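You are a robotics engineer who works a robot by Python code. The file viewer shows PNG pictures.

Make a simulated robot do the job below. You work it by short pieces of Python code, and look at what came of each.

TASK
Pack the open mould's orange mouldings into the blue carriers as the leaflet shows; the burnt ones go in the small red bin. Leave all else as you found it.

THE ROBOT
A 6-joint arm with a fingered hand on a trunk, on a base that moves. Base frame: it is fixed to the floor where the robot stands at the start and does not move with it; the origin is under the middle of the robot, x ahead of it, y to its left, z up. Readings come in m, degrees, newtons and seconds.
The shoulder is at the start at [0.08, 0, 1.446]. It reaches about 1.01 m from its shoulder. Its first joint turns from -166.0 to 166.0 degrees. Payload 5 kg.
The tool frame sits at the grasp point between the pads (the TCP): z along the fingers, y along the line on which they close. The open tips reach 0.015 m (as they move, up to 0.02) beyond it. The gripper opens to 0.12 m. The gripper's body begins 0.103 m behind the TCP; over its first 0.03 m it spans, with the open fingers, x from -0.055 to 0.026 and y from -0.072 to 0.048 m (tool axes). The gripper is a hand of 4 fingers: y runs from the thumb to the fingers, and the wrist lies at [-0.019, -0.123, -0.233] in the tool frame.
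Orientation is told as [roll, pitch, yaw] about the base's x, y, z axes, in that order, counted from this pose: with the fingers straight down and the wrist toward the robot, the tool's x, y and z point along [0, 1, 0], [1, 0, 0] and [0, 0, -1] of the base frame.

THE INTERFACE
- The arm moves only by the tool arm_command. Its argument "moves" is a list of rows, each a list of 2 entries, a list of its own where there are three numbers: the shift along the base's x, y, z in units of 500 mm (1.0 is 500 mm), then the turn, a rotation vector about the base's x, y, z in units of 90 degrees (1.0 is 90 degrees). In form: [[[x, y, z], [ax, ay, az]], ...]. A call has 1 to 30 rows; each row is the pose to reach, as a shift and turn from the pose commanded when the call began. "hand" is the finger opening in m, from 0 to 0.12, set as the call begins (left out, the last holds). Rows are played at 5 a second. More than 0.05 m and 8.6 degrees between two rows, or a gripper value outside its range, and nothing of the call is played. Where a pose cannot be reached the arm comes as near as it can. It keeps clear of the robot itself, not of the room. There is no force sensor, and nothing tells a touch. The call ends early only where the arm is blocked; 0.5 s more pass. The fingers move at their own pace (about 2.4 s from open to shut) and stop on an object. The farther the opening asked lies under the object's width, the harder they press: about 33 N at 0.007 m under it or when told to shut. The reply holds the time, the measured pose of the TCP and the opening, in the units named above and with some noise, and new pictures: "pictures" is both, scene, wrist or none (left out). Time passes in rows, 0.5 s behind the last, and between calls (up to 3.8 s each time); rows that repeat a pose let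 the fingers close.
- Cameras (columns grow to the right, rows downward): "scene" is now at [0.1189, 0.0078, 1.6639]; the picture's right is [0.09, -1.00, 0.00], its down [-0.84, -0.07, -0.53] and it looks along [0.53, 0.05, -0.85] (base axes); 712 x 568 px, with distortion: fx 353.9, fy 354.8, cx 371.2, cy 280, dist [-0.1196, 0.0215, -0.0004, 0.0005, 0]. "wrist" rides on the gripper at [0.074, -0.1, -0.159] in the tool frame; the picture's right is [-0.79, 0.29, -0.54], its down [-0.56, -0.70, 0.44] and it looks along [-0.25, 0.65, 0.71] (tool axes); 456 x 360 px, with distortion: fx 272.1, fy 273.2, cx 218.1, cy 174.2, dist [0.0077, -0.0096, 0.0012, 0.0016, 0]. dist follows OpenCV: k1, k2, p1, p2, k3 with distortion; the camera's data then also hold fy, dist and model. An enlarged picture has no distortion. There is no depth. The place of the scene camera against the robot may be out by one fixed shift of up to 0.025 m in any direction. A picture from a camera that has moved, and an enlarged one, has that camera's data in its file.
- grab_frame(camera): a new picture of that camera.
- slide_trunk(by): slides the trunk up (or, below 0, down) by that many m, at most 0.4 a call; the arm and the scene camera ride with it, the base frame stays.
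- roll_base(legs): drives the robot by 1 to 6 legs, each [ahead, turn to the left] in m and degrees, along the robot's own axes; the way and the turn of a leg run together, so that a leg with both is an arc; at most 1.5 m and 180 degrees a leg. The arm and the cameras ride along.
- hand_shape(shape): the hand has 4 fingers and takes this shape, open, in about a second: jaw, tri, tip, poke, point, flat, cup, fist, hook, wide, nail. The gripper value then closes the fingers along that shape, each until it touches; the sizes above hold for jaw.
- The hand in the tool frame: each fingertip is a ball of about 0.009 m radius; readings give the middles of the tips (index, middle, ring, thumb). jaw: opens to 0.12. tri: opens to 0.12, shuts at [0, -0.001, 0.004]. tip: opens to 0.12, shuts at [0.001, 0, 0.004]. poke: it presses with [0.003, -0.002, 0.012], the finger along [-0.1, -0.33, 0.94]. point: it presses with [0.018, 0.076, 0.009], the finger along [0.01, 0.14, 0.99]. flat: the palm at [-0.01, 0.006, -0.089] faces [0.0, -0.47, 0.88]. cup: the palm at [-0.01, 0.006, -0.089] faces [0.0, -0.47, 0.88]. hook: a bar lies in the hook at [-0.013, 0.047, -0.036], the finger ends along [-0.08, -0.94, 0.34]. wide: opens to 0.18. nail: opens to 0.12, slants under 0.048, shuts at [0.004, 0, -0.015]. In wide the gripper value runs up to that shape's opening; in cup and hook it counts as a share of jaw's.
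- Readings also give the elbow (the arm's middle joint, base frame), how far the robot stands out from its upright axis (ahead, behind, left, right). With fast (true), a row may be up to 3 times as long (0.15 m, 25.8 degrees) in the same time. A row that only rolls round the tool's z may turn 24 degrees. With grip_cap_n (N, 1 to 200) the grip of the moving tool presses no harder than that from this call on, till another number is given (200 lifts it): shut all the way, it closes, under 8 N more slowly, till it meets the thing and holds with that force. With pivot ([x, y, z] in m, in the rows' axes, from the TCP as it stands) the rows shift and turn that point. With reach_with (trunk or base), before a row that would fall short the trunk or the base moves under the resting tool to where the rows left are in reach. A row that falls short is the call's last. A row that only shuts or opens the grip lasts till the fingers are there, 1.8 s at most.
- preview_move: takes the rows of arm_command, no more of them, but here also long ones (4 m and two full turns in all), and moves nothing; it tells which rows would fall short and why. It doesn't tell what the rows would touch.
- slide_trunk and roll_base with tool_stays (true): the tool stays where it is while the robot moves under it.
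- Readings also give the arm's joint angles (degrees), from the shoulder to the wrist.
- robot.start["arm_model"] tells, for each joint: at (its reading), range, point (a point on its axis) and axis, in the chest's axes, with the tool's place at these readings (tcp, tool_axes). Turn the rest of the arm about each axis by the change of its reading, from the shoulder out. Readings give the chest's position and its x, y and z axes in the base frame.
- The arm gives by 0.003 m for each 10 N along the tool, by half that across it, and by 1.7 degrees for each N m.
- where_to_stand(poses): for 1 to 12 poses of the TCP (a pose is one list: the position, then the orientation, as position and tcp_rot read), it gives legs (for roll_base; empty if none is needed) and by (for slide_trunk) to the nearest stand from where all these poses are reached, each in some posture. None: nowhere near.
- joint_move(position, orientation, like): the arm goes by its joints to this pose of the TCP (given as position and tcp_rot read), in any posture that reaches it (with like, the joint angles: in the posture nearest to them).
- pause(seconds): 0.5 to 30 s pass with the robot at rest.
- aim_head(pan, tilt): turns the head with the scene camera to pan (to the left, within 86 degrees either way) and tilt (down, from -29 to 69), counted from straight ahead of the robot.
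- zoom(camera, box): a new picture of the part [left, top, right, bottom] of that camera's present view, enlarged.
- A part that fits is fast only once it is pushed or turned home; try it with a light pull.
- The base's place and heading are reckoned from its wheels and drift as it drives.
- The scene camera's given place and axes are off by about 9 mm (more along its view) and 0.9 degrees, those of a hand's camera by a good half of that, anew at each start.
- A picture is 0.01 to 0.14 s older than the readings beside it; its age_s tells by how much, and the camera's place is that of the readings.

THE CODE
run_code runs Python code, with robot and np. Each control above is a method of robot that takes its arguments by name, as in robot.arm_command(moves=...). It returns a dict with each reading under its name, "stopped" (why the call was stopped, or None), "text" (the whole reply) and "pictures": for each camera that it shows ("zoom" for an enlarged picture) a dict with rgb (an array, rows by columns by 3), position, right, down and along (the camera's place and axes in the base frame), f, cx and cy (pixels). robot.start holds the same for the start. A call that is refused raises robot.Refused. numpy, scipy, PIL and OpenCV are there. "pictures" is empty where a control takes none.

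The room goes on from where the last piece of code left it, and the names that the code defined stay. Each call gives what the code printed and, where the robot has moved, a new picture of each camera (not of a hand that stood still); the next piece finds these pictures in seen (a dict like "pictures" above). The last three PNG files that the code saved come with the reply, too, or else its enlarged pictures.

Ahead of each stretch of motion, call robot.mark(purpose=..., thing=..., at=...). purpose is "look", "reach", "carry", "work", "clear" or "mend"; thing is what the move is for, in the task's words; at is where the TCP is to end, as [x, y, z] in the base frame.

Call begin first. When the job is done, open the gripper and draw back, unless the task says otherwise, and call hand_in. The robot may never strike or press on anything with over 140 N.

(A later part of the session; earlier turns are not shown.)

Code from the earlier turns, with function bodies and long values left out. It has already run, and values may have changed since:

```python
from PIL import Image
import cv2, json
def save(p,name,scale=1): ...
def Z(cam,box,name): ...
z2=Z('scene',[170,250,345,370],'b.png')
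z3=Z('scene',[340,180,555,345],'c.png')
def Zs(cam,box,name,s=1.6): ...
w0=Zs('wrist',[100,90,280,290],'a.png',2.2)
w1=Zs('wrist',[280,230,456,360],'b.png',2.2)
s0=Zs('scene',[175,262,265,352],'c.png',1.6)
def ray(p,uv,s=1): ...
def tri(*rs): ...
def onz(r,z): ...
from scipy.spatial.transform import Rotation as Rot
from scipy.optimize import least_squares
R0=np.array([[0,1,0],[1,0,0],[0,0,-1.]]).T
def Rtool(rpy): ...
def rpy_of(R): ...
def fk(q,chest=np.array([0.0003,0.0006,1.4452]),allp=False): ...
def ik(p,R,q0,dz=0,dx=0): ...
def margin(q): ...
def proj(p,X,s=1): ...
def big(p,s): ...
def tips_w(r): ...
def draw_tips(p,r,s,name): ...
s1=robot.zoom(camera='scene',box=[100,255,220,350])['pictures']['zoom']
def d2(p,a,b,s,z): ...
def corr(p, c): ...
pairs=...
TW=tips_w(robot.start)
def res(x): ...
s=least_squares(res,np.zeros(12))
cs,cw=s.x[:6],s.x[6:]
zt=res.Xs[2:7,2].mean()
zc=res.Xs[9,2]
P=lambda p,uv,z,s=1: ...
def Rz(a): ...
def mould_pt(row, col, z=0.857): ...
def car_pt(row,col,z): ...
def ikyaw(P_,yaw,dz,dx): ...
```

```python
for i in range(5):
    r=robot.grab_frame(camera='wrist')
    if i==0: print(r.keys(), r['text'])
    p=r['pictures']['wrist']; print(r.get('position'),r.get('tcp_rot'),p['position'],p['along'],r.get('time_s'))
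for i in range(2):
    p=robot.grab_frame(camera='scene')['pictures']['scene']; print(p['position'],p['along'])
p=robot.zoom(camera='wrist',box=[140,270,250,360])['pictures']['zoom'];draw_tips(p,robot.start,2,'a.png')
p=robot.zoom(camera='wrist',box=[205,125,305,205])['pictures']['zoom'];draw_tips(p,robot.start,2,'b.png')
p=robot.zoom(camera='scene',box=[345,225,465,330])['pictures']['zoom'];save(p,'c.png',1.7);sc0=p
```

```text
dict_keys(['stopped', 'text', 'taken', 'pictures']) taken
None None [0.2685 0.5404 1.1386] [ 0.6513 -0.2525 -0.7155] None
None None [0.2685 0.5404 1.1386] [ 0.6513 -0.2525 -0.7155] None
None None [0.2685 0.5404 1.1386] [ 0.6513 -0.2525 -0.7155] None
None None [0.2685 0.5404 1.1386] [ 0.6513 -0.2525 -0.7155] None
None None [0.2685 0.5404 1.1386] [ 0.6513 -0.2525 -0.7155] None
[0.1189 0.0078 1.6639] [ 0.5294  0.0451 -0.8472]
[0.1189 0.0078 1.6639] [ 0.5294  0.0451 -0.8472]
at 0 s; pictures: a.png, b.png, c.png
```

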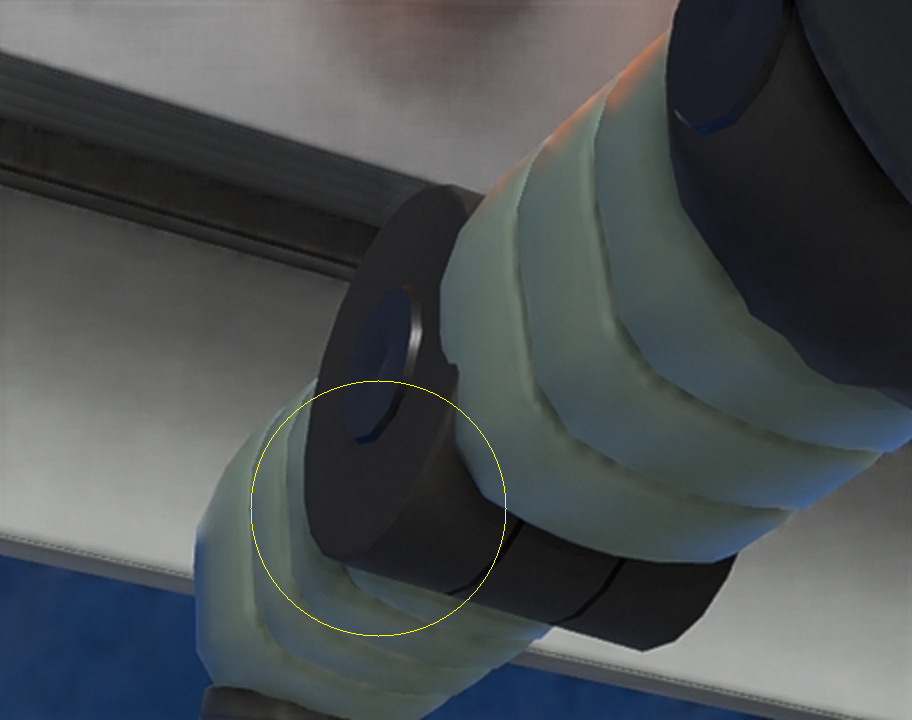

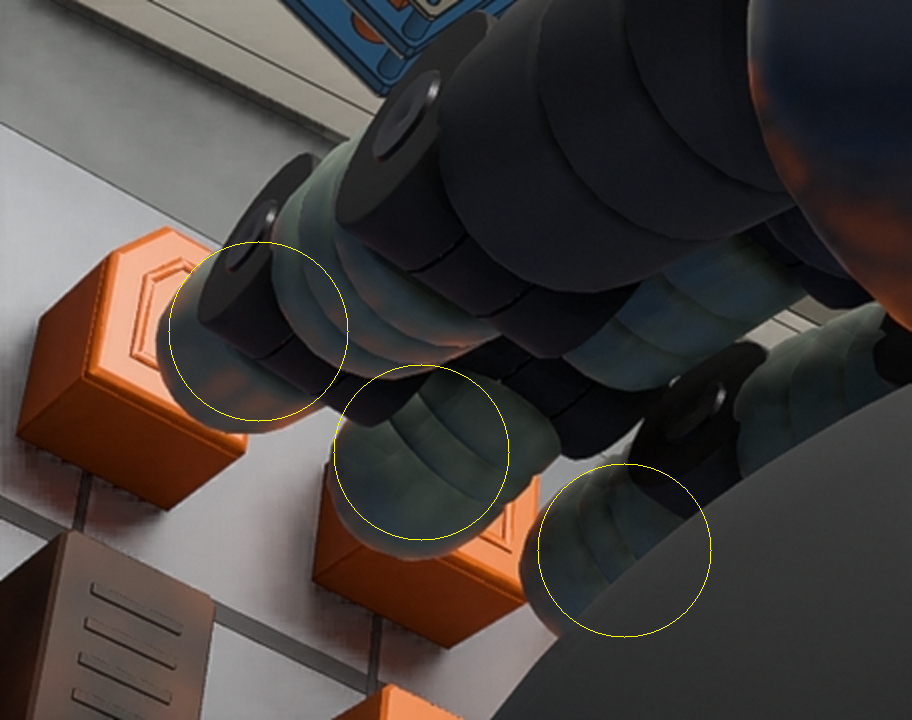

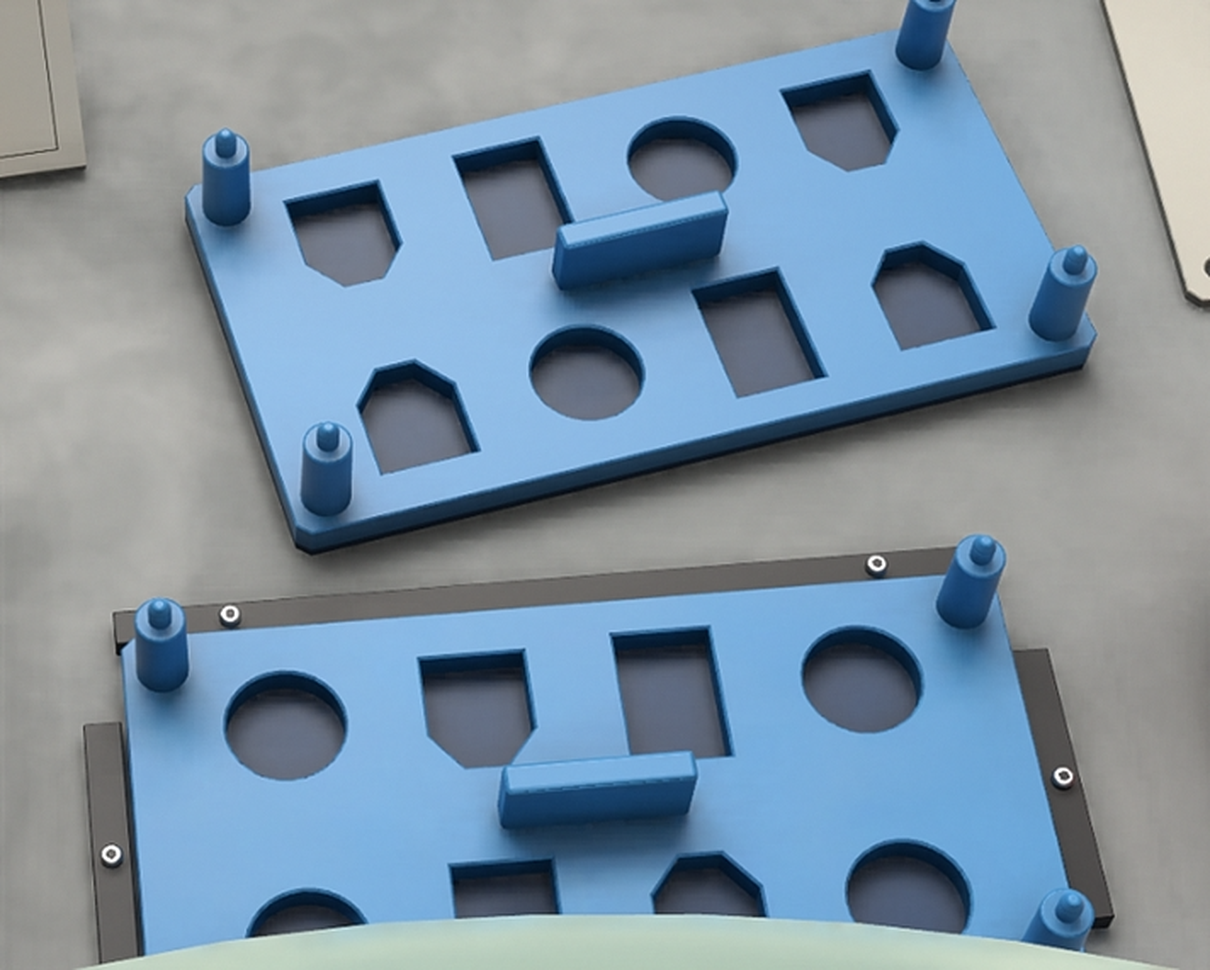

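```python
def Rpose(yaw,lean=0):
    # lean>0: hand leans toward tool +x (toward the robot at yaw 100)
    return Rtool([0,0,yaw])@Rot.from_euler('y',-lean,degrees=True).as_matrix()
def ikpose(P_,yaw,lean,dz,dx=0):
    q,e=ik(np.array(P_),Rtool([0,0,10]),[0,10,0,90,0,-70,0],dz-0.0,dx)
    if e>1e-3 or q[3]<10: q=np.array([-np.degrees(np.arctan2(P_[1],P_[0])),20,0,70,0,-70,0])
    for t in [0.33,0.66,1]:
        q,e=ik(np.array(P_),Rpose(10+(yaw-10)*t,lean*t),q,dz,dx)
        if q[3]<15 and t<1: q[3]=40
    return q,(margin(q) if e<1e-3 else -99)
print(Rpose(100,15)[:,2])
for dz in [0.04,0.06,0.1]:
    print('dz',dz)
    for r in [1,2]: print(' pick row',r,[int(ikpose(mould_pt(r,c),100.7,0,dz)[1]) for c in range(6)])
    print(' pick round yaw10',[int(ikpose(mould_pt(0,c),10,0,dz)[1]) for c in range(6)])
    for z in [0.83,0.885,0.925]:
        print(' z',z,'y100',[[int(ikpose(car_pt(r,c,z),100.7,0,dz)[1]) for c in range(4)] for r in range(2)],'lean12',[int(ikpose(car_pt(0,c,z),100.7,12,dz)[1]) for c in range(4)],'y-79',[int(ikpose(car_pt(1,c,z),-79.3,0,dz)[1]) for c in range(4)])
```

```text
[ 0.2549  0.0449 -0.9659]
dz 0.04
 pick row 1 [45, 39, 34, 29, 24, 20]
 pick row 2 [27, 42, 39, 33, 29, 25]
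 pick round yaw10 [41, 41, 42, 43, 39, 36]
 z 0.83 y100 [[10, 8, 6, 7], [16, 14, 15, 18]] lean12 [16, 13, 10, 9] y-79 [18, 22, 26, 31]
 z 0.885 y100 [[3, 0, -1, -1], [8, 6, 6, 7]] lean12 [9, 6, 3, 2] y-79 [10, 15, 19, 24]
 z 0.925 y100 [[-1, -4, -6, -7], [3, 1, 0, 1]] lean12 [4, 1, -1, -3] y-79 [5, 9, 14, 18]
dz 0.06
 pick row 1 [48, 42, 37, 32, 27, 23]
 pick row 2 [-99, 35, 42, 37, 32, 28]
 pick round yaw10 [44, 44, 45, 47, 42, 39]
 z 0.83 y100 [[13, 11, 9, 10], [19, 18, 19, 20]] lean12 [19, 15, 13, 12] y-79 [21, 25, 29, 34]
 z 0.885 y100 [[5, 3, 1, 1], [11, 9, 9, 10]] lean12 [12, 8, 6, 4] y-79 [13, 17, 22, 26]
 z 0.925 y100 [[0, -2, -3, -4], [5, 3, 3, 4]] lean12 [7, 3, 0, 0] y-79 [8, 12, 16, 21]
dz 0.1
 pick row 1 [38, 49, 43, 38, 33, 29]
 pick row 2 [-99, -99, 29, 37, 39, 35]
 pick round yaw10 [50, 50, 51, 54, 49, 46]
 z 0.83 y100 [[19, 17, 16, 19], [26, 26, 20, -99]] lean12 [25, 21, 19, 19] y-79 [27, 31, 35, 40]
 z 0.885 y100 [[11, 8, 7, 8], [17, 15, 16, 20]] lean12 [17, 13, 11, 10] y-79 [18, 23, 27, 32]
 z 0.925 y100 [[5, 3, 1, 1], [11, 9, 9, 10]] lean12 [12, 8, 6, 4] y-79 [13, 17, 22, 26]
at 0 s; pictures: none, as the robot has not moved
```

```python
import time
t0=time.time()
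def zoom(cam,box): return robot.zoom(camera=cam,box=[int(round(b)) for b in box])['pictures']['zoom']
V={}
V['s0']=[zoom('scene',b) for b in [[170,262,275,346],[240,255,345,339],[345,215,465,311],[345,270,465,366],[425,185,535,273],[455,255,560,339]]]
V['w0']=[w0,w1]
print(time.time()-t0)
robot.mark(purpose='look',thing='blue carriers',at=[0.37,0.466,1.08])
r=robot.slide_trunk(by=0.1);print(r['text'])
r=robot.aim_head(pan=3,tilt=69);print(r['text'])
robot.mark(purpose='reach',thing='burnt moulding',at=[0.479,0.43,0.857])
r=robot.hand_shape(shape='tip');print(r['text'])
```

```text
7.070101261138916
time_s: 1.8
position: [0.3718, 0.4673, 1.0787]
tcp_rot: [0.0, 0.0, 0.0]
width: 0.1193
shape: jaw
fingertips: [[0.0082, 0.068, 0.0041], [-0.0138, 0.0693, 0.0054], [-0.0364, 0.0693, -0.0004], [-0.0004, -0.0697, 0.0021]]
joint angles: [-69.5, 18.6, 0.0, 102.6, -35.4, -103.5, 55.4]
elbow: [0.1379, 0.1552, 1.1715]
trunk travel left (down, up): [-0.825, 0.015]
robot x, y, heading: [0.0048, -0.0002, -0.1]
stands out: [0.462, 0.296, 0.558, 0.338]
chest position: [0.0008, 0.0006, 1.5431]
chest axes: [[1.0, 0.0, -0.0001], [0.0, 1.0, -0.0002], [0.0001, 0.0002, 1.0]]
head pan, tilt: [4.9, 57.9]
time_s: 2.9
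position: [0.3718, 0.4673, 1.0791]
tcp_rot: [0.0, 0.0, 0.0]
width: 0.1193
shape: jaw
fingertips: [[0.0082, 0.068, 0.0041], [-0.0138, 0.0693, 0.0054], [-0.0364, 0.0693, -0.0004], [-0.0004, -0.0697, 0.0021]]
joint angles: [-69.5, 18.7, 0.0, 102.6, -35.4, -103.6, 55.4]
elbow: [0.138, 0.1531, 1.1702]
trunk travel left (down, up): [-0.825, 0.015]
robot x, y, heading: [0.0048, -0.0002, -0.1]
stands out: [0.462, 0.296, 0.558, 0.338]
chest position: [0.0007, 0.0006, 1.5431]
chest axes: [[1.0, 0.0, -0.0001], [0.0, 1.0, -0.0002], [0.0001, 0.0002, 1.0]]
head pan, tilt: [3.0, 68.7]
time_s: 3.8
position: [0.3703, 0.4659, 1.0808]
tcp_rot: [0.0, 0.0, 0.0]
width: 0.113
shape: tip
fingertips: [[0.0008, 0.0684, 0.0028], [-0.0111, -0.0041, -0.0539], [-0.0325, -0.0095, -0.0603], [-0.0013, -0.0697, 0.002]]
joint angles: [-69.5, 18.7, 0.0, 102.6, -35.4, -103.6, 55.4]
elbow: [0.138, 0.1531, 1.1702]
trunk travel left (down, up): [-0.825, 0.015]
robot x, y, heading: [0.0048, -0.0002, -0.1]
stands out: [0.45, 0.296, 0.558, 0.338]
chest position: [0.0006, 0.0005, 1.5431]
chest axes: [[1.0, 0.0, 0.0], [0.0, 1.0, -0.0001], [0.0, 0.0001, 1.0]]
head pan, tilt: [3.0, 68.7]
at 4 s; pictures: scene, wrist, 025_zoom.png, 026_zoom.png, 027_zoom.png
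```

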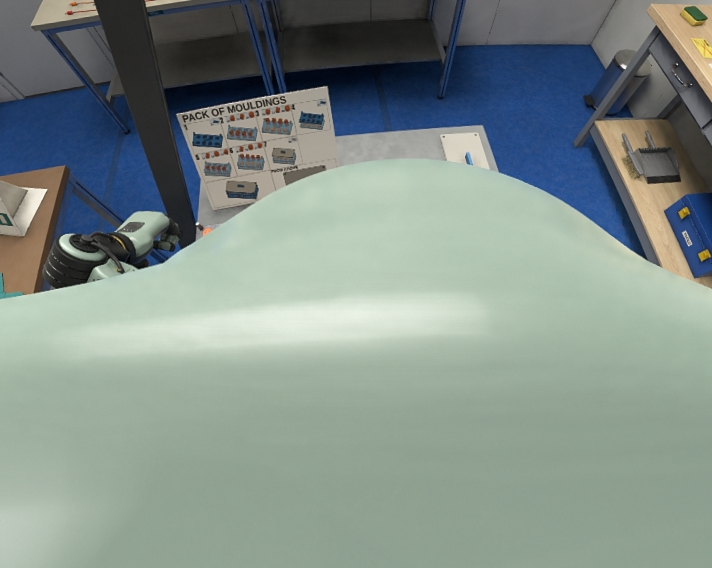

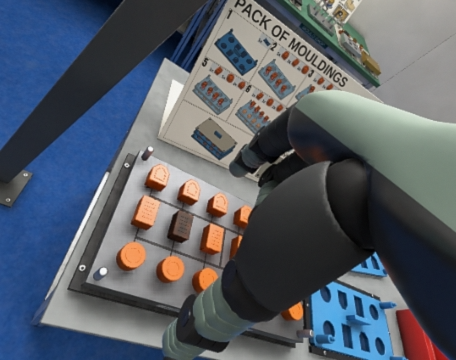

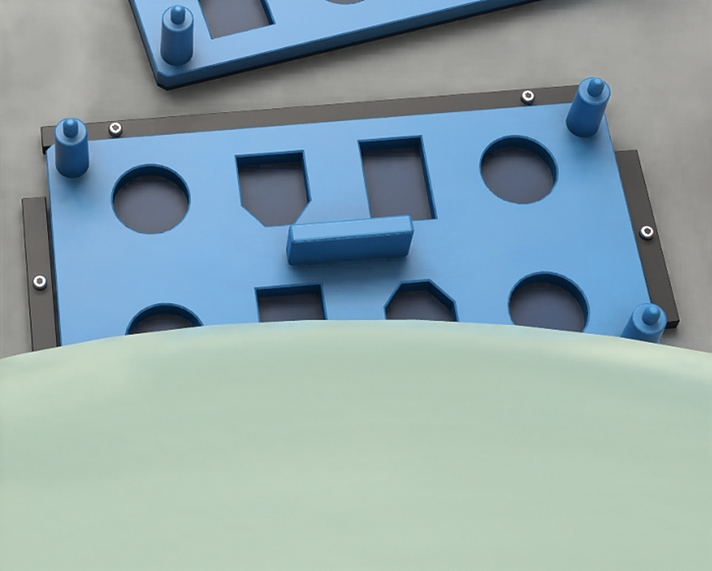

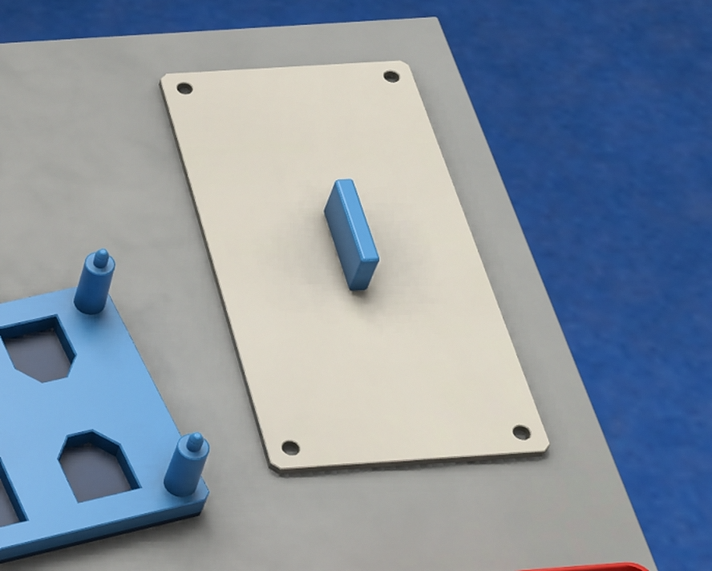

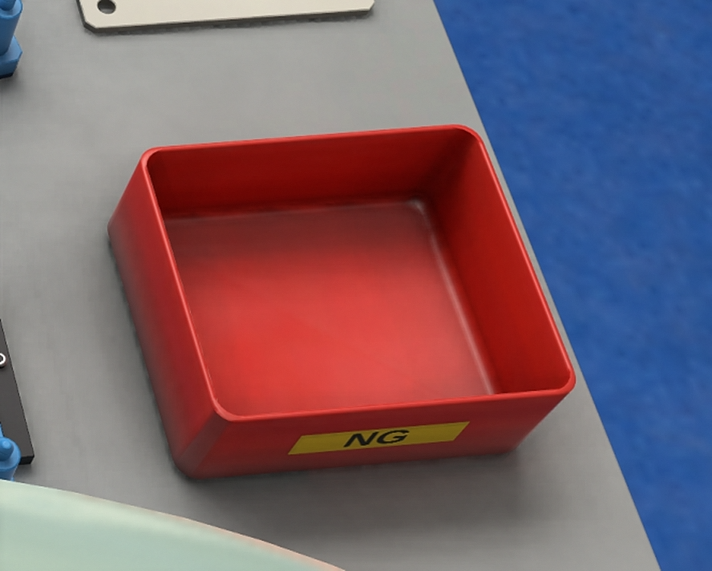

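```python
pa=robot.start['pictures']['scene'];pb=seen['scene'];print(pb['position'],pb['along'])
V['w1']=[zoom('wrist',b) for b in [[70,135,215,250],[70,215,215,330],[285,240,437,360]]]
R1=r
ca=np.array([np.hypot(pa['position'][0],pa['position'][1]),pa['position'][2]-1.4452]);cb=np.array([np.hypot(pb['position'][0],pb['position'][1]),pb['position'][2]-1.5431])
def R2(t): t=np.radians(t);return np.array([[np.cos(t),np.sin(t)],[-np.sin(t),np.cos(t)]])
off=np.linalg.solve(R2(57.9)-R2(68.7),ca-cb);piv=ca-R2(57.9)@off;print(ca,cb,off,piv)
da=ray(pa,(398,326))[1];db=ray(pb,(398,159))[1]
da=np.array([da[0],da[2]]);db=np.array([db[0],db[2]])
t=np.linalg.solve(np.stack([da,-db],1),cb-ca);E=ca+t[0]*da;print('edge',E,t)
for tl in [60,55,50,45,40,35,30,25]:
    c=piv+R2(tl)@off;d=E-c
    print(tl,c,'edge x at z .81:',c[0]+d[0]/-d[1]*(c[1]+1.5431-0.81),'angle down',np.degrees(np.arctan2(-d[1],d[0])))
```

```text
[0.0998 0.0039 1.7469] [ 0.3631  0.0191 -0.9316]
[0.1192 0.2187] [0.0999 0.2038] [0.1271 0.0247] [0.0307 0.3132]
edge [0.1573 0.1366] [0.0906 0.0885]
60 [0.1156 0.2155] edge x at z .81: 0.616897960421309 angle down 62.1473836750123
55 [0.1238 0.2233] edge x at z .81: 0.4935233929424838 angle down 68.86579459817479
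50 [0.1313 0.2318] edge x at z .81: 0.3952516552996336 angle down 74.70060914047193
45 [0.138  0.2408] edge x at z .81: 0.31848478213976483 angle down 79.50280793093428
40 [0.1439 0.2505] edge x at z .81: 0.2597881762995179 angle down 83.28169391230416
35 [0.149  0.2606] edge x at z .81: 0.2160854870484667 angle down 86.13576730505963
30 [0.1531 0.2711] edge x at z .81: 0.18472711654476337 angle down 88.19640532661838
25 [0.1563 0.2819] edge x at z .81: 0.1634878118979015 angle down 89.59507658306367
at 7 s; pictures: 032_zoom.png, 033_zoom.png, 034_zoom.png
```

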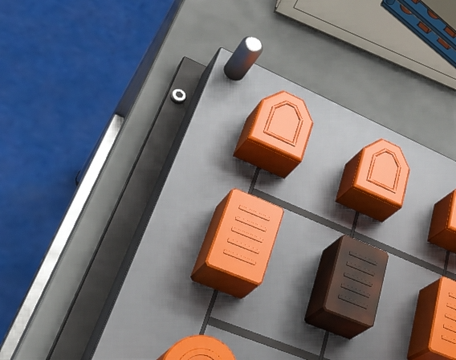

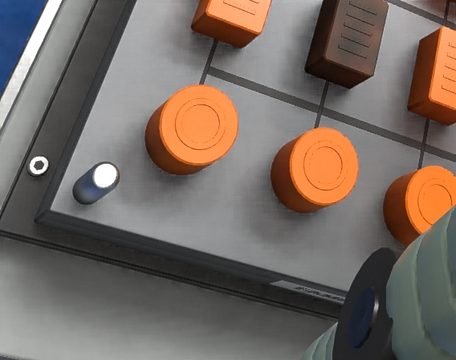

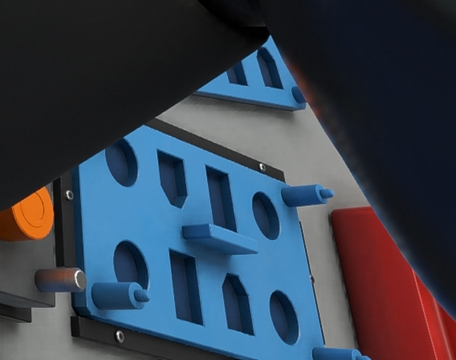

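```python
robot.mark(purpose='look',thing='blue carriers',at=[0.37,0.466,1.08])
r=robot.aim_head(pan=3,tilt=47);print(r['text']);R2_=r
p=r['pictures']['scene'];print(p['position'],p['along'])
```

```text
time_s: 8.3
position: [0.3704, 0.4659, 1.0808]
tcp_rot: [0.0, 0.0, 0.0]
width: 0.113
shape: tip
fingertips: [[0.0008, 0.0684, 0.0028], [-0.0125, -0.0042, -0.0547], [-0.0327, -0.0083, -0.0665], [-0.0013, -0.0697, 0.002]]
joint angles: [-69.5, 18.7, 0.0, 102.6, -35.4, -103.6, 55.4]
elbow: [0.138, 0.1531, 1.1702]
trunk travel left (down, up): [-0.825, 0.015]
robot x, y, heading: [0.0048, -0.0002, -0.1]
stands out: [0.45, 0.296, 0.558, 0.338]
chest position: [0.0006, 0.0005, 1.5431]
chest axes: [[1.0, 0.0, 0.0], [0.0, 1.0, -0.0001], [0.0, 0.0001, 1.0]]
head pan, tilt: [3.0, 46.9]
[0.1354 0.0058 1.7805] [ 0.6817  0.036  -0.7307]
at 9 s; pictures: scene, wrist
```

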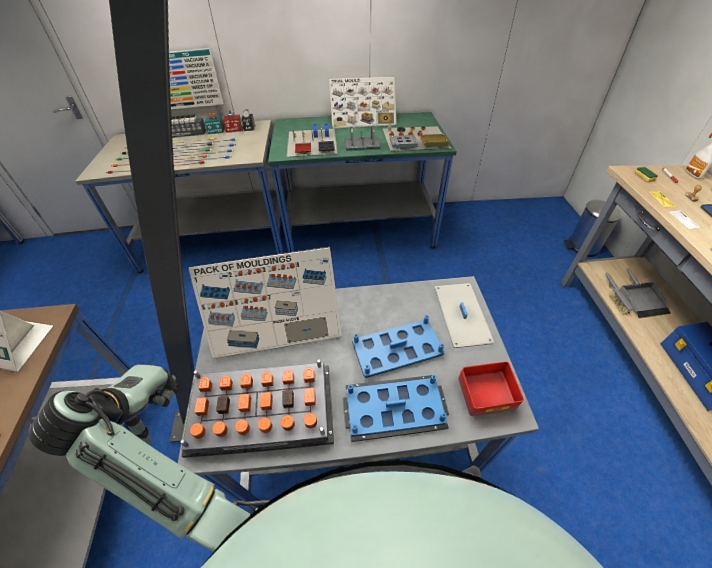

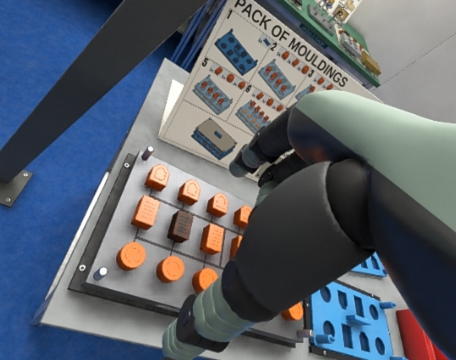

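```python
V['s1']=[zoom('scene',b) for b in [[178,358,288,446],[235,355,345,443],[342,362,452,450],[345,300,455,388],[410,272,520,360],[100,360,210,448]]]
save(V['s1'][0],'a.png',1.6);save(V['s1'][1],'b.png',1.6);save(V['s1'][2],'c.png',1.6)
print([ (p['f'],p['cx'],p['cy']) for p in V['s1']])
```

```text
[(2057.1, 1201.1, -458.3), (2129.3, 864.2, -453.2), (2166.1, 192.2, -504.3), (2251.5, 169.0, -127.3), (2209.1, -242.6, 54.4), (1868.5, 1591.2, -424.0)]
at 12 s; pictures: a.png, b.png, c.png
```

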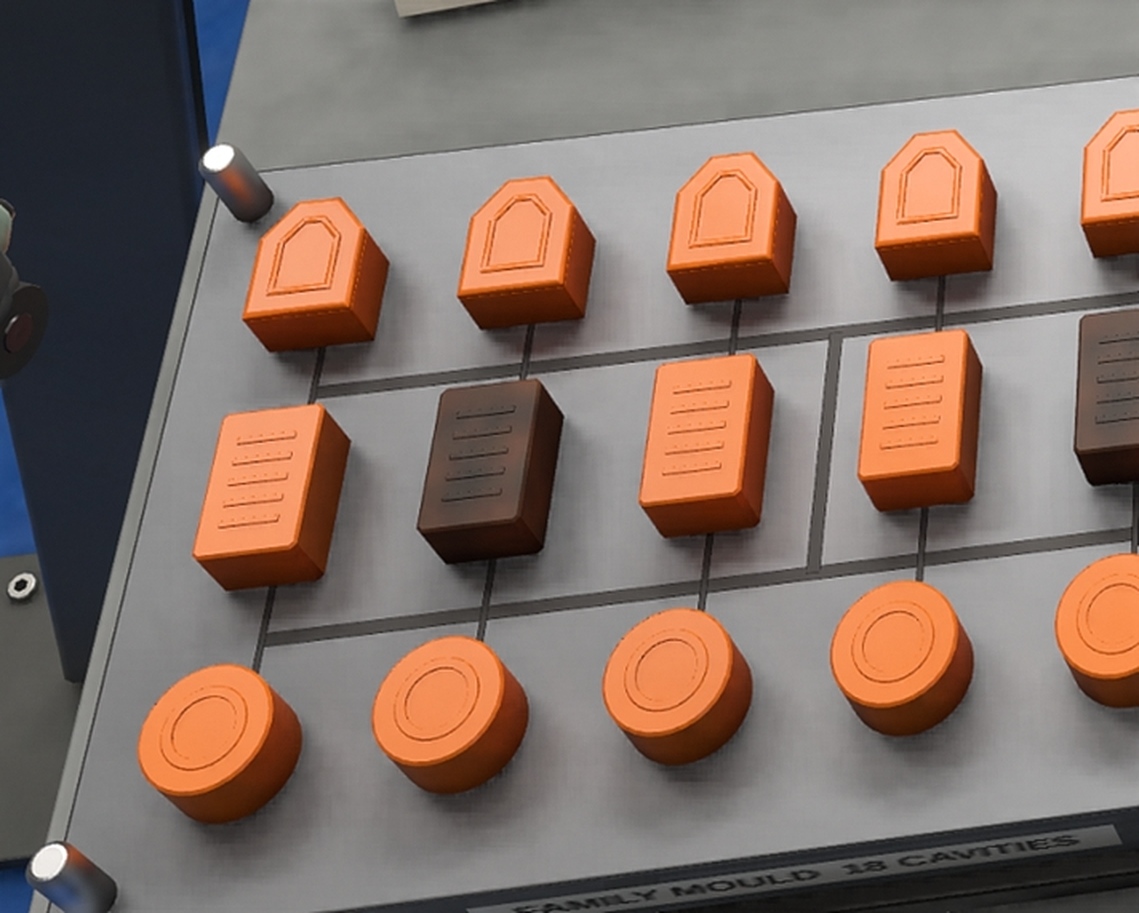

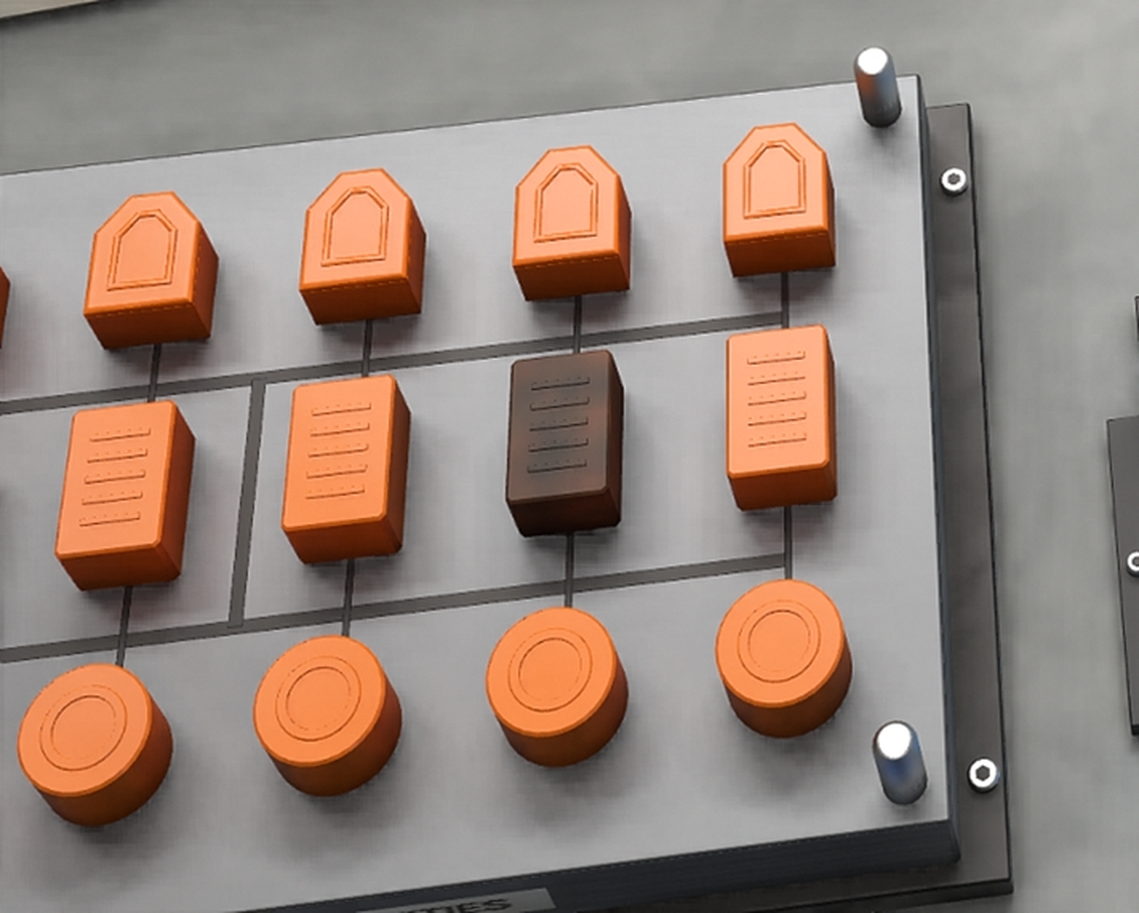

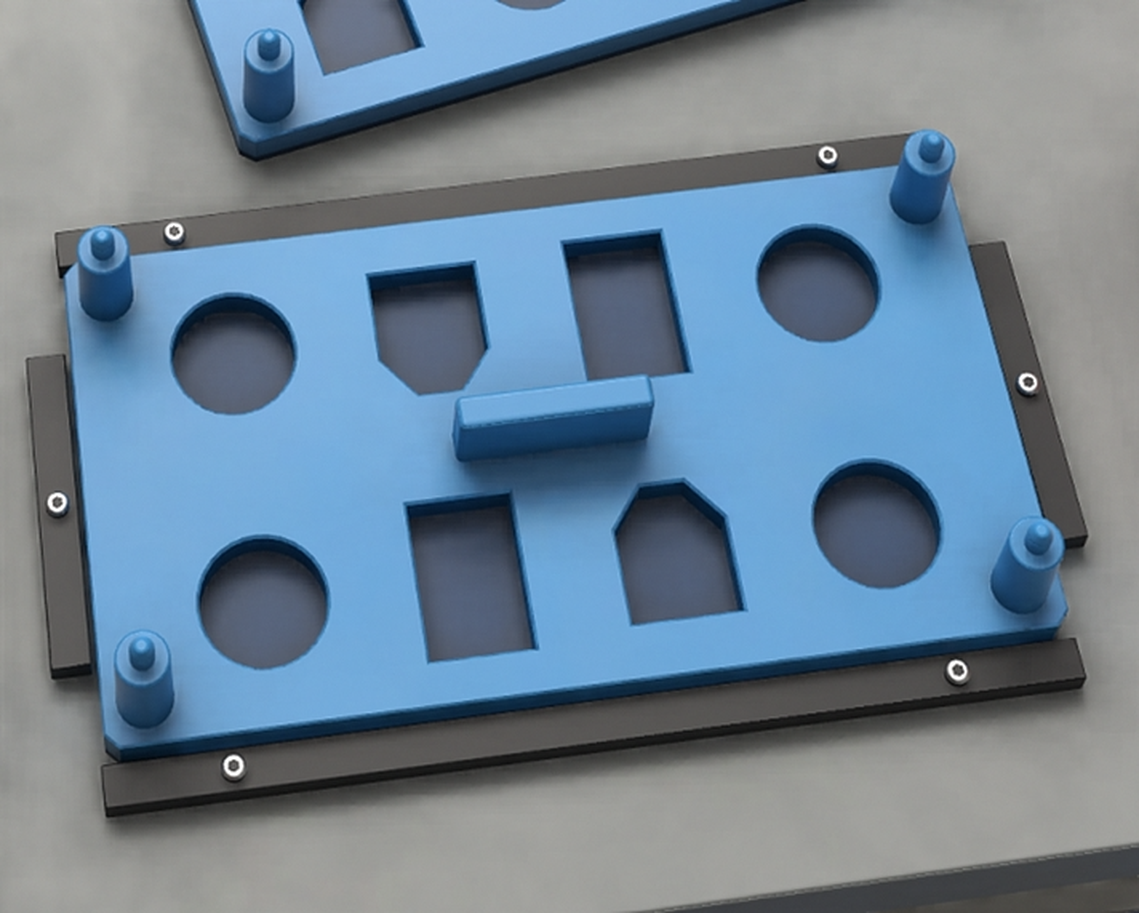

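```python
CMD=np.array([0.3703,0.4662,1.0808,0.,0.])  # x,y,z,yaw,lean as commanded
LOG=[]
def make_rows(wps,start=None,blend=1.5):
    cur=(CMD if start is None else start).copy();ts=[0];ps=[cur]
    for w in wps:
        v=w[5] if len(w)>5 else 0.044
        w=np.array(w[:5],float)
        T=max(np.linalg.norm(w[:3]-ps[-1][:3])/v,np.hypot(*(w[3:]-ps[-1][3:]))/8.2,1e-3)
        ts.append(ts[-1]+T);ps.append(w)
    ts=np.array(ts);ps=np.array(ps);tot=ts[-1]+blend;n=max(1,int(np.ceil(tot-1e-6)))
    out=[]
    for k in range(1,n+1):
        tt=k*tot/n-np.linspace(0,blend,15)
        out.append([np.interp(tt,ts,ps[:,j]).mean() for j in range(5)])
    out[-1]=ps[-1]
    return np.array(out)
def to_moves(poses,start):
    Rs=Rpose(start[3],start[4]);m=[]
    for p in poses:
        rv=Rot.from_matrix(Rpose(p[3],p[4])@Rs.T).as_rotvec()
        m.append([list(map(float,(p[:3]-start[:3])/0.5)),list(map(float,rv/(np.pi/2)))])
    return m
def show(r):
    print('t',r['time_s'],'pos',r['position'],'rot',r['tcp_rot'],'err mm',((np.array(r['position'])-CMD[:3])*1000).round(1),'w',r['width'],'tips',r['fingertips'][0],r['fingertips'][3],'q',r['joint angles'],'chest',r['chest position'],'STOP '+str(r['stopped']) if r['stopped'] else '')
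def play(poses,hand=None,**kw):
    global CMD,LAST
    poses=np.array(poses)
    for i in range(0,len(poses),30):
        ch=poses[i:i+30]
        a=dict(moves=to_moves(ch,CMD),**kw)
        if hand is not None and i==0: a['hand']=float(hand)
        r=robot.arm_command(**a);CMD=ch[-1].copy();LAST=r;LOG.append((CMD.copy(),r))
        if r['stopped']:
            show(r);print(r['text']);raise RuntimeError('stopped')
    show(r);return r
def go(wps,hand=None,blend=1.5,**kw): return play(make_rows(wps,blend=blend),hand,**kw)
def prev(wps,start=None):
    ps=make_rows(wps,start);st=CMD
    if len(ps)>30: ps=ps[np.round(np.linspace(0,len(ps)-1,30)).astype(int)]
    r=robot.preview_move(moves=to_moves(ps,st));print(len(ps),r['text'])
B1=mould_pt(1,1);print(B1)
prev([[0.44,0.445,0.985,52,0],[B1[0],B1[1],0.91,100.7,0],[B1[0],B1[1],0.857,100.7,0]])
robot.mark(purpose='reach',thing='burnt moulding',at=[float(B1[0]),float(B1[1]),0.857])
r=go([[0.44,0.445,0.985,52,0]],hand=0.044)
```

```text
[0.4792 0.4291 0.857 ]
15 every row is in reach
fingertips at the last pose, as now bent (base frame): [[0.465, 0.496, 0.854], [0.492, 0.428, 0.912], [0.513, 0.427, 0.923], [0.492, 0.36, 0.855]]
t 16.7 pos [0.4399, 0.446, 0.9865] rot [0.1, 0.0, 52.2] err mm [-0.1  1.   1.5] w 0.0399 tips [0.0009, 0.0237, 0.0036] [0.001, -0.0269, 0.0037] q [-48.2, 11.0, 0.0, 96.8, 2.7, -70.9, -4.1] chest [0.0004, 0.0004, 1.5431]
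at 17 s; pictures: scene, wrist
```

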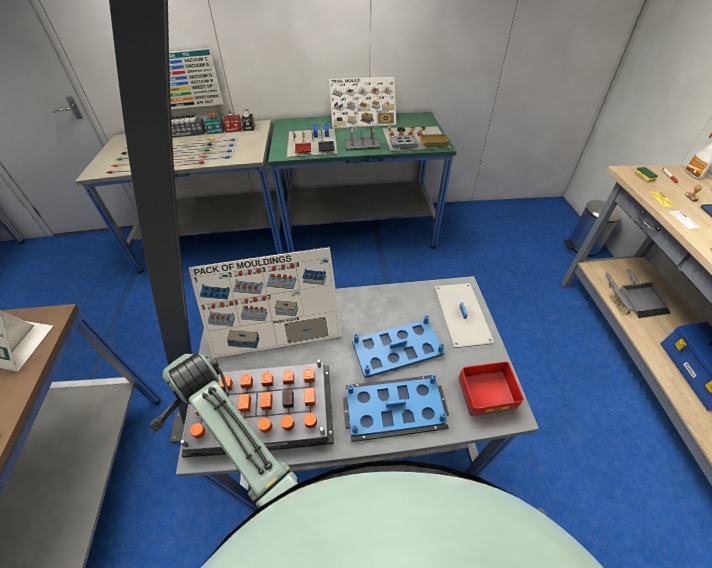

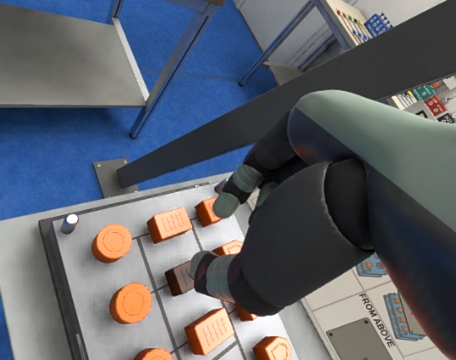

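```python
import re,ast
def tips_now():
    # fingertips (tool frame) as now bent, from previews only; nothing moves
    acc=[]
    for d in [0,0.00025,0.0005,0.00075]:
        t=robot.preview_move(moves=[[[d/0.5]*3,[0,0,0]]])['text']
        a=np.array(ast.literal_eval(t[t.index('[['):t.index(']]')+2]))-d;acc.append(a)
    return (np.mean(acc,0)-CMD[:3])@Rpose(CMD[3],CMD[4])
T_=np.array([0.074,-0.1,-0.159])
def cam_R(p):
    Rc=np.stack([p['right'],p['down'],p['along']],1).astype(float);U,_,Vt=np.linalg.svd(Rc);return U@Vt
# nominal camera mount in the tool frame, from readings
pw=robot.start['pictures']['wrist'];Rtc=R0.T@cam_R(pw);ttc=R0.T@(pw['position']-np.array(robot.start['position']))
print(Rtc,ttc)
def tcp_from(p):
    Rt=cam_R(p)@Rtc.T;return np.array(p['position'])-Rt@ttc,Rt
V['w2']=[zoom('wrist',b) for b in [[50,190,200,308],[70,245,220,360],[170,245,320,360],[140,180,260,275]]]
print(tips_now())
pp,RR=tcp_from(V['w2'][0]);print(pp,rpy_of(RR),CMD)
pp,RR=tcp_from(V['w1'][0]);print(pp,rpy_of(RR))
save(V['w2'][0],'a.png',2);save(V['w2'][3],'b.png',2)
```

```text
[[-0.7894 -0.5596 -0.2525]
 [ 0.289  -0.7016  0.6513]
 [-0.5416  0.4412  0.7155]] [ 0.0739 -0.1018 -0.1577]
[[ 0.001   0.0251  0.0039]
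 [-0.011  -0.0049 -0.0571]
 [-0.0329 -0.0078 -0.0671]
 [ 0.001  -0.0269  0.0029]]
[0.4402 0.4475 0.9875] [ 0.2296 -0.1144 52.2896] [ 0.44   0.445  0.985 52.     0.   ]
[0.3712 0.4679 1.081 ] [ 0.1265 -0.1285  0.0271]
at 17 s; pictures: scene, wrist, a.png, b.png
```

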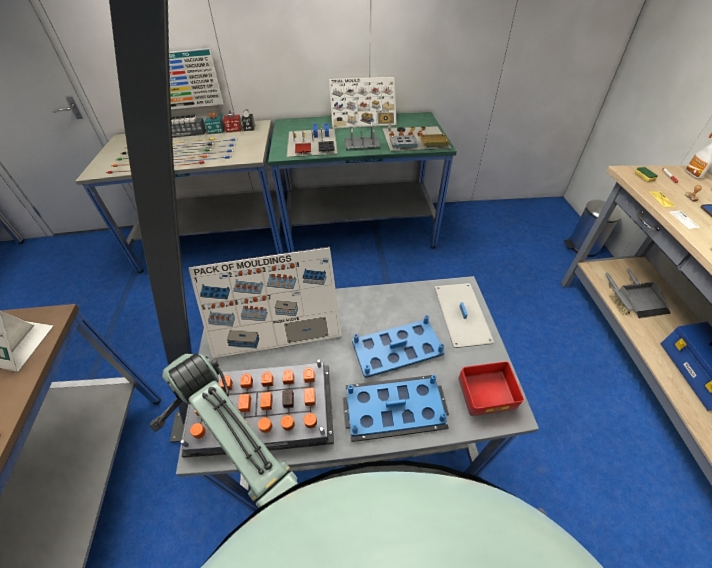

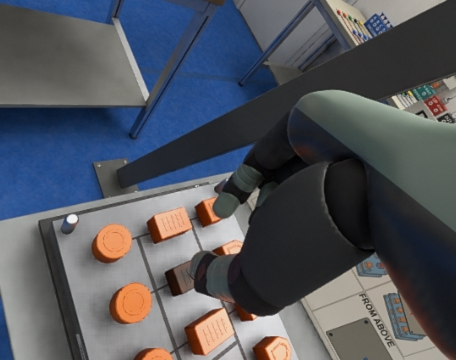

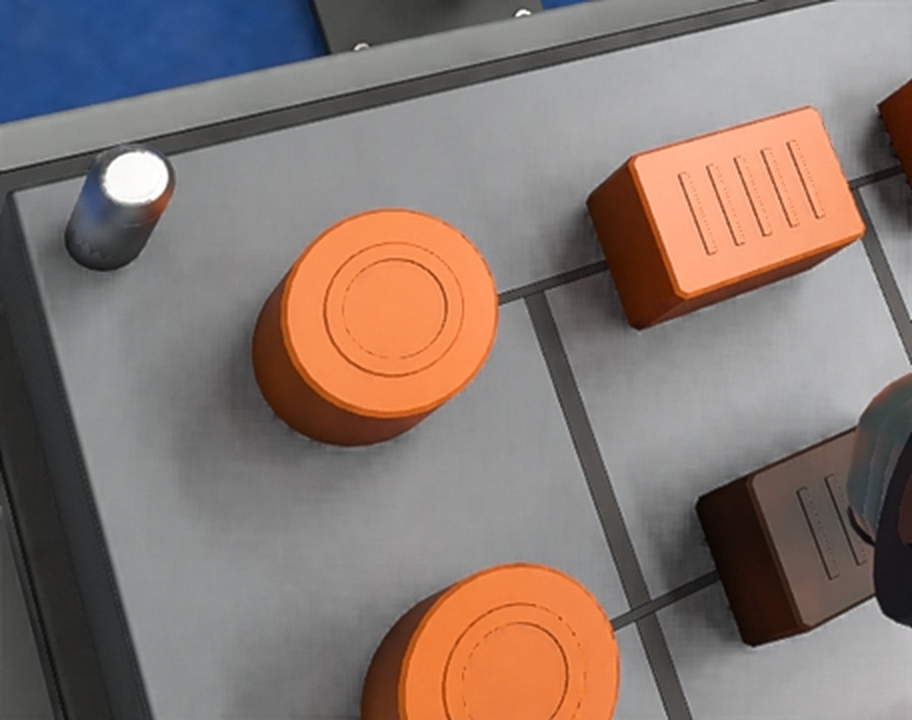

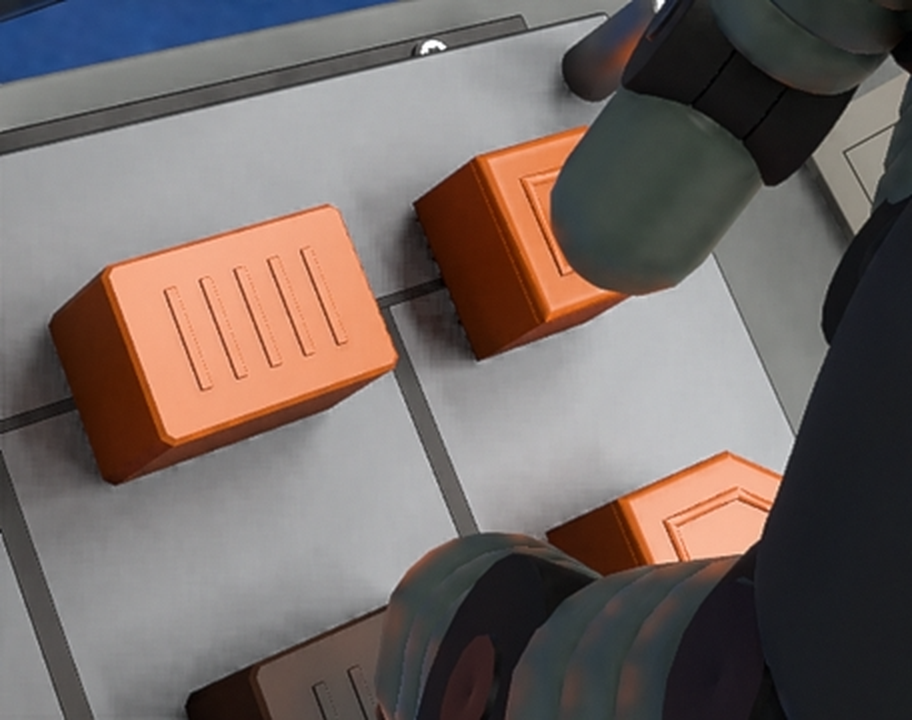

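```python
def camoff(p,r):
    Rt=Rtool(r['tcp_rot']);return Rt.T@(p['position']-np.array(r['position'])),Rot.from_matrix(Rt.T@cam_R(p)@Rtc.T).as_rotvec(degrees=True)
print(camoff(V['w0'][0],robot.start),camoff(V['w1'][0],R2_),camoff(V['w2'][0],LAST),sep='\n')
for rr in [robot.start,R2_,LAST]:
    p_,R_=fk(rr['joint angles'],np.array(rr['chest position']));print(p_-rr['position'],rpy_of(R_),rr['tcp_rot'])
print([p['position'] for p in V['w2']],seen['wrist']['position'],seen['scene']['position'],V['s1'][0]['position'])
print(LAST['text'])
```

```text
(array([ 0.0739, -0.1018, -0.1577]), array([0., 0., 0.]))
(array([ 0.0755, -0.1014, -0.1578]), array([-0.1284,  0.1266, -0.0273]))
(array([ 0.074 , -0.1009, -0.1587]), array([-0.1142,  0.1296, -0.0899]))
[ 0.0001  0.0005 -0.0004] [ 0.037  -0.0204  0.024 ] [0.0, 0.0, 0.0]
[ 0.0002  0.0014 -0.0003] [0.0001 0.0443 0.0351] [0.0, 0.0, 0.0]
[ 0.0006 -0.     -0.0014] [ 0.1069 -0.0115 52.3002] [0.1, 0.0, 52.2]
[array([0.3198, 0.4115, 1.1453]), array([0.3198, 0.4115, 1.1453]), array([0.3198, 0.4115, 1.1453]), array([0.3198, 0.4115, 1.1453])] [0.3198 0.4115 1.1453] [0.1352 0.0057 1.7806] [0.1354 0.0058 1.7805]
time_s: 16.7
position: [0.4399, 0.446, 0.9865]
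tcp_rot: [0.1, 0.0, 52.2]
width: 0.0399
shape: tip
fingertips: [[0.0009, 0.0237, 0.0036], [-0.0102, -0.005, -0.0569], [-0.0333, -0.0081, -0.0673], [0.001, -0.0269, 0.0037]]
joint angles: [-48.2, 11.0, 0.0, 96.8, 2.7, -70.9, -4.1]
elbow: [0.1559, 0.0834, 1.1525]
joints allow a turn about the tool's z of: [150.0, -130.0]
trunk travel left (down, up): [-0.825, 0.015]
robot x, y, heading: [0.0048, -0.0002, -0.1]
stands out: [0.51, 0.296, 0.5, 0.338]
chest position: [0.0004, 0.0004, 1.5431]
chest axes: [[1.0, 0.0, 0.0001], [0.0, 1.0, -0.0001], [-0.0001, 0.0001, 1.0]]
head pan, tilt: [3.0, 46.9]
at 17 s; pictures: none, as the robot has not moved
```

```python
VR={'w0':(robot.start,np.array([0.3703,0.4662,0.9808,0,0])),'w1':(R2_,np.array([0.3703,0.4662,1.0808,0,0])),'w2':(LAST,CMD.copy())}
r=go([[B1[0],B1[1],0.905,100.7,0]],hand=0.05)
```

```text
t 18.8 pos [0.4797, 0.4291, 0.9056] rot [-0.1, -0.1, 100.6] err mm [0.5 0.  0.6] w 0.0502 tips [-0.0004, 0.0342, 0.0043] [0.0004, -0.0348, 0.0031] q [-35.2, 24.2, 0.0, 64.0, 34.7, -73.9, -71.1] chest [0.0004, 0.0003, 1.5431]
at 19 s; pictures: scene, wrist
```

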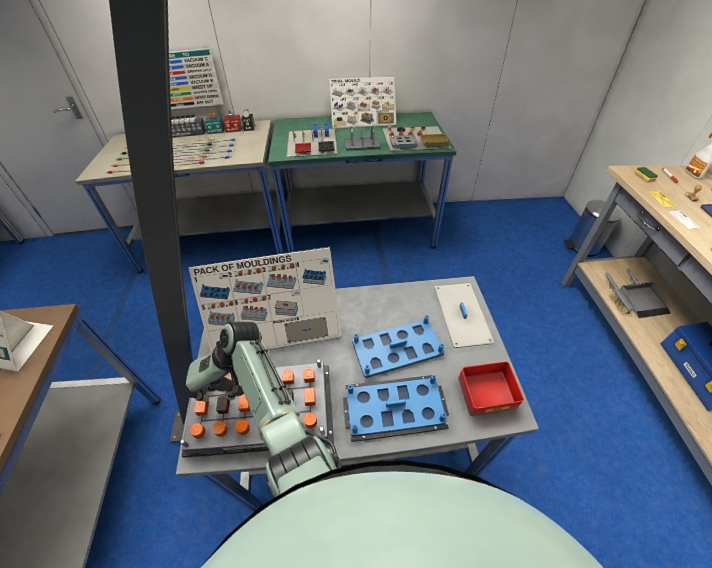

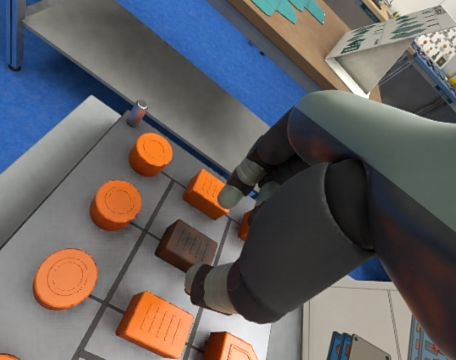

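```python
V['w3']=[zoom('wrist',b) for b in [[40,180,220,322],[60,230,225,360],[140,170,290,288],[190,240,342,360]]];VR['w3']=(LAST,CMD.copy())
print(tips_now())
p=zoom('scene',[175,345,285,433]);save(p,'a.png',1.6);V['s3']=[p]
save(V['w3'][0],'b.png',2);save(V['w3'][2],'c.png',2)
```

```text
[[ 0.      0.0342  0.0039]
 [-0.0109 -0.0038 -0.0551]
 [-0.0328 -0.0087 -0.0661]
 [ 0.0001 -0.0348  0.0029]]
at 19 s; pictures: scene, wrist, a.png, b.png, c.png
```

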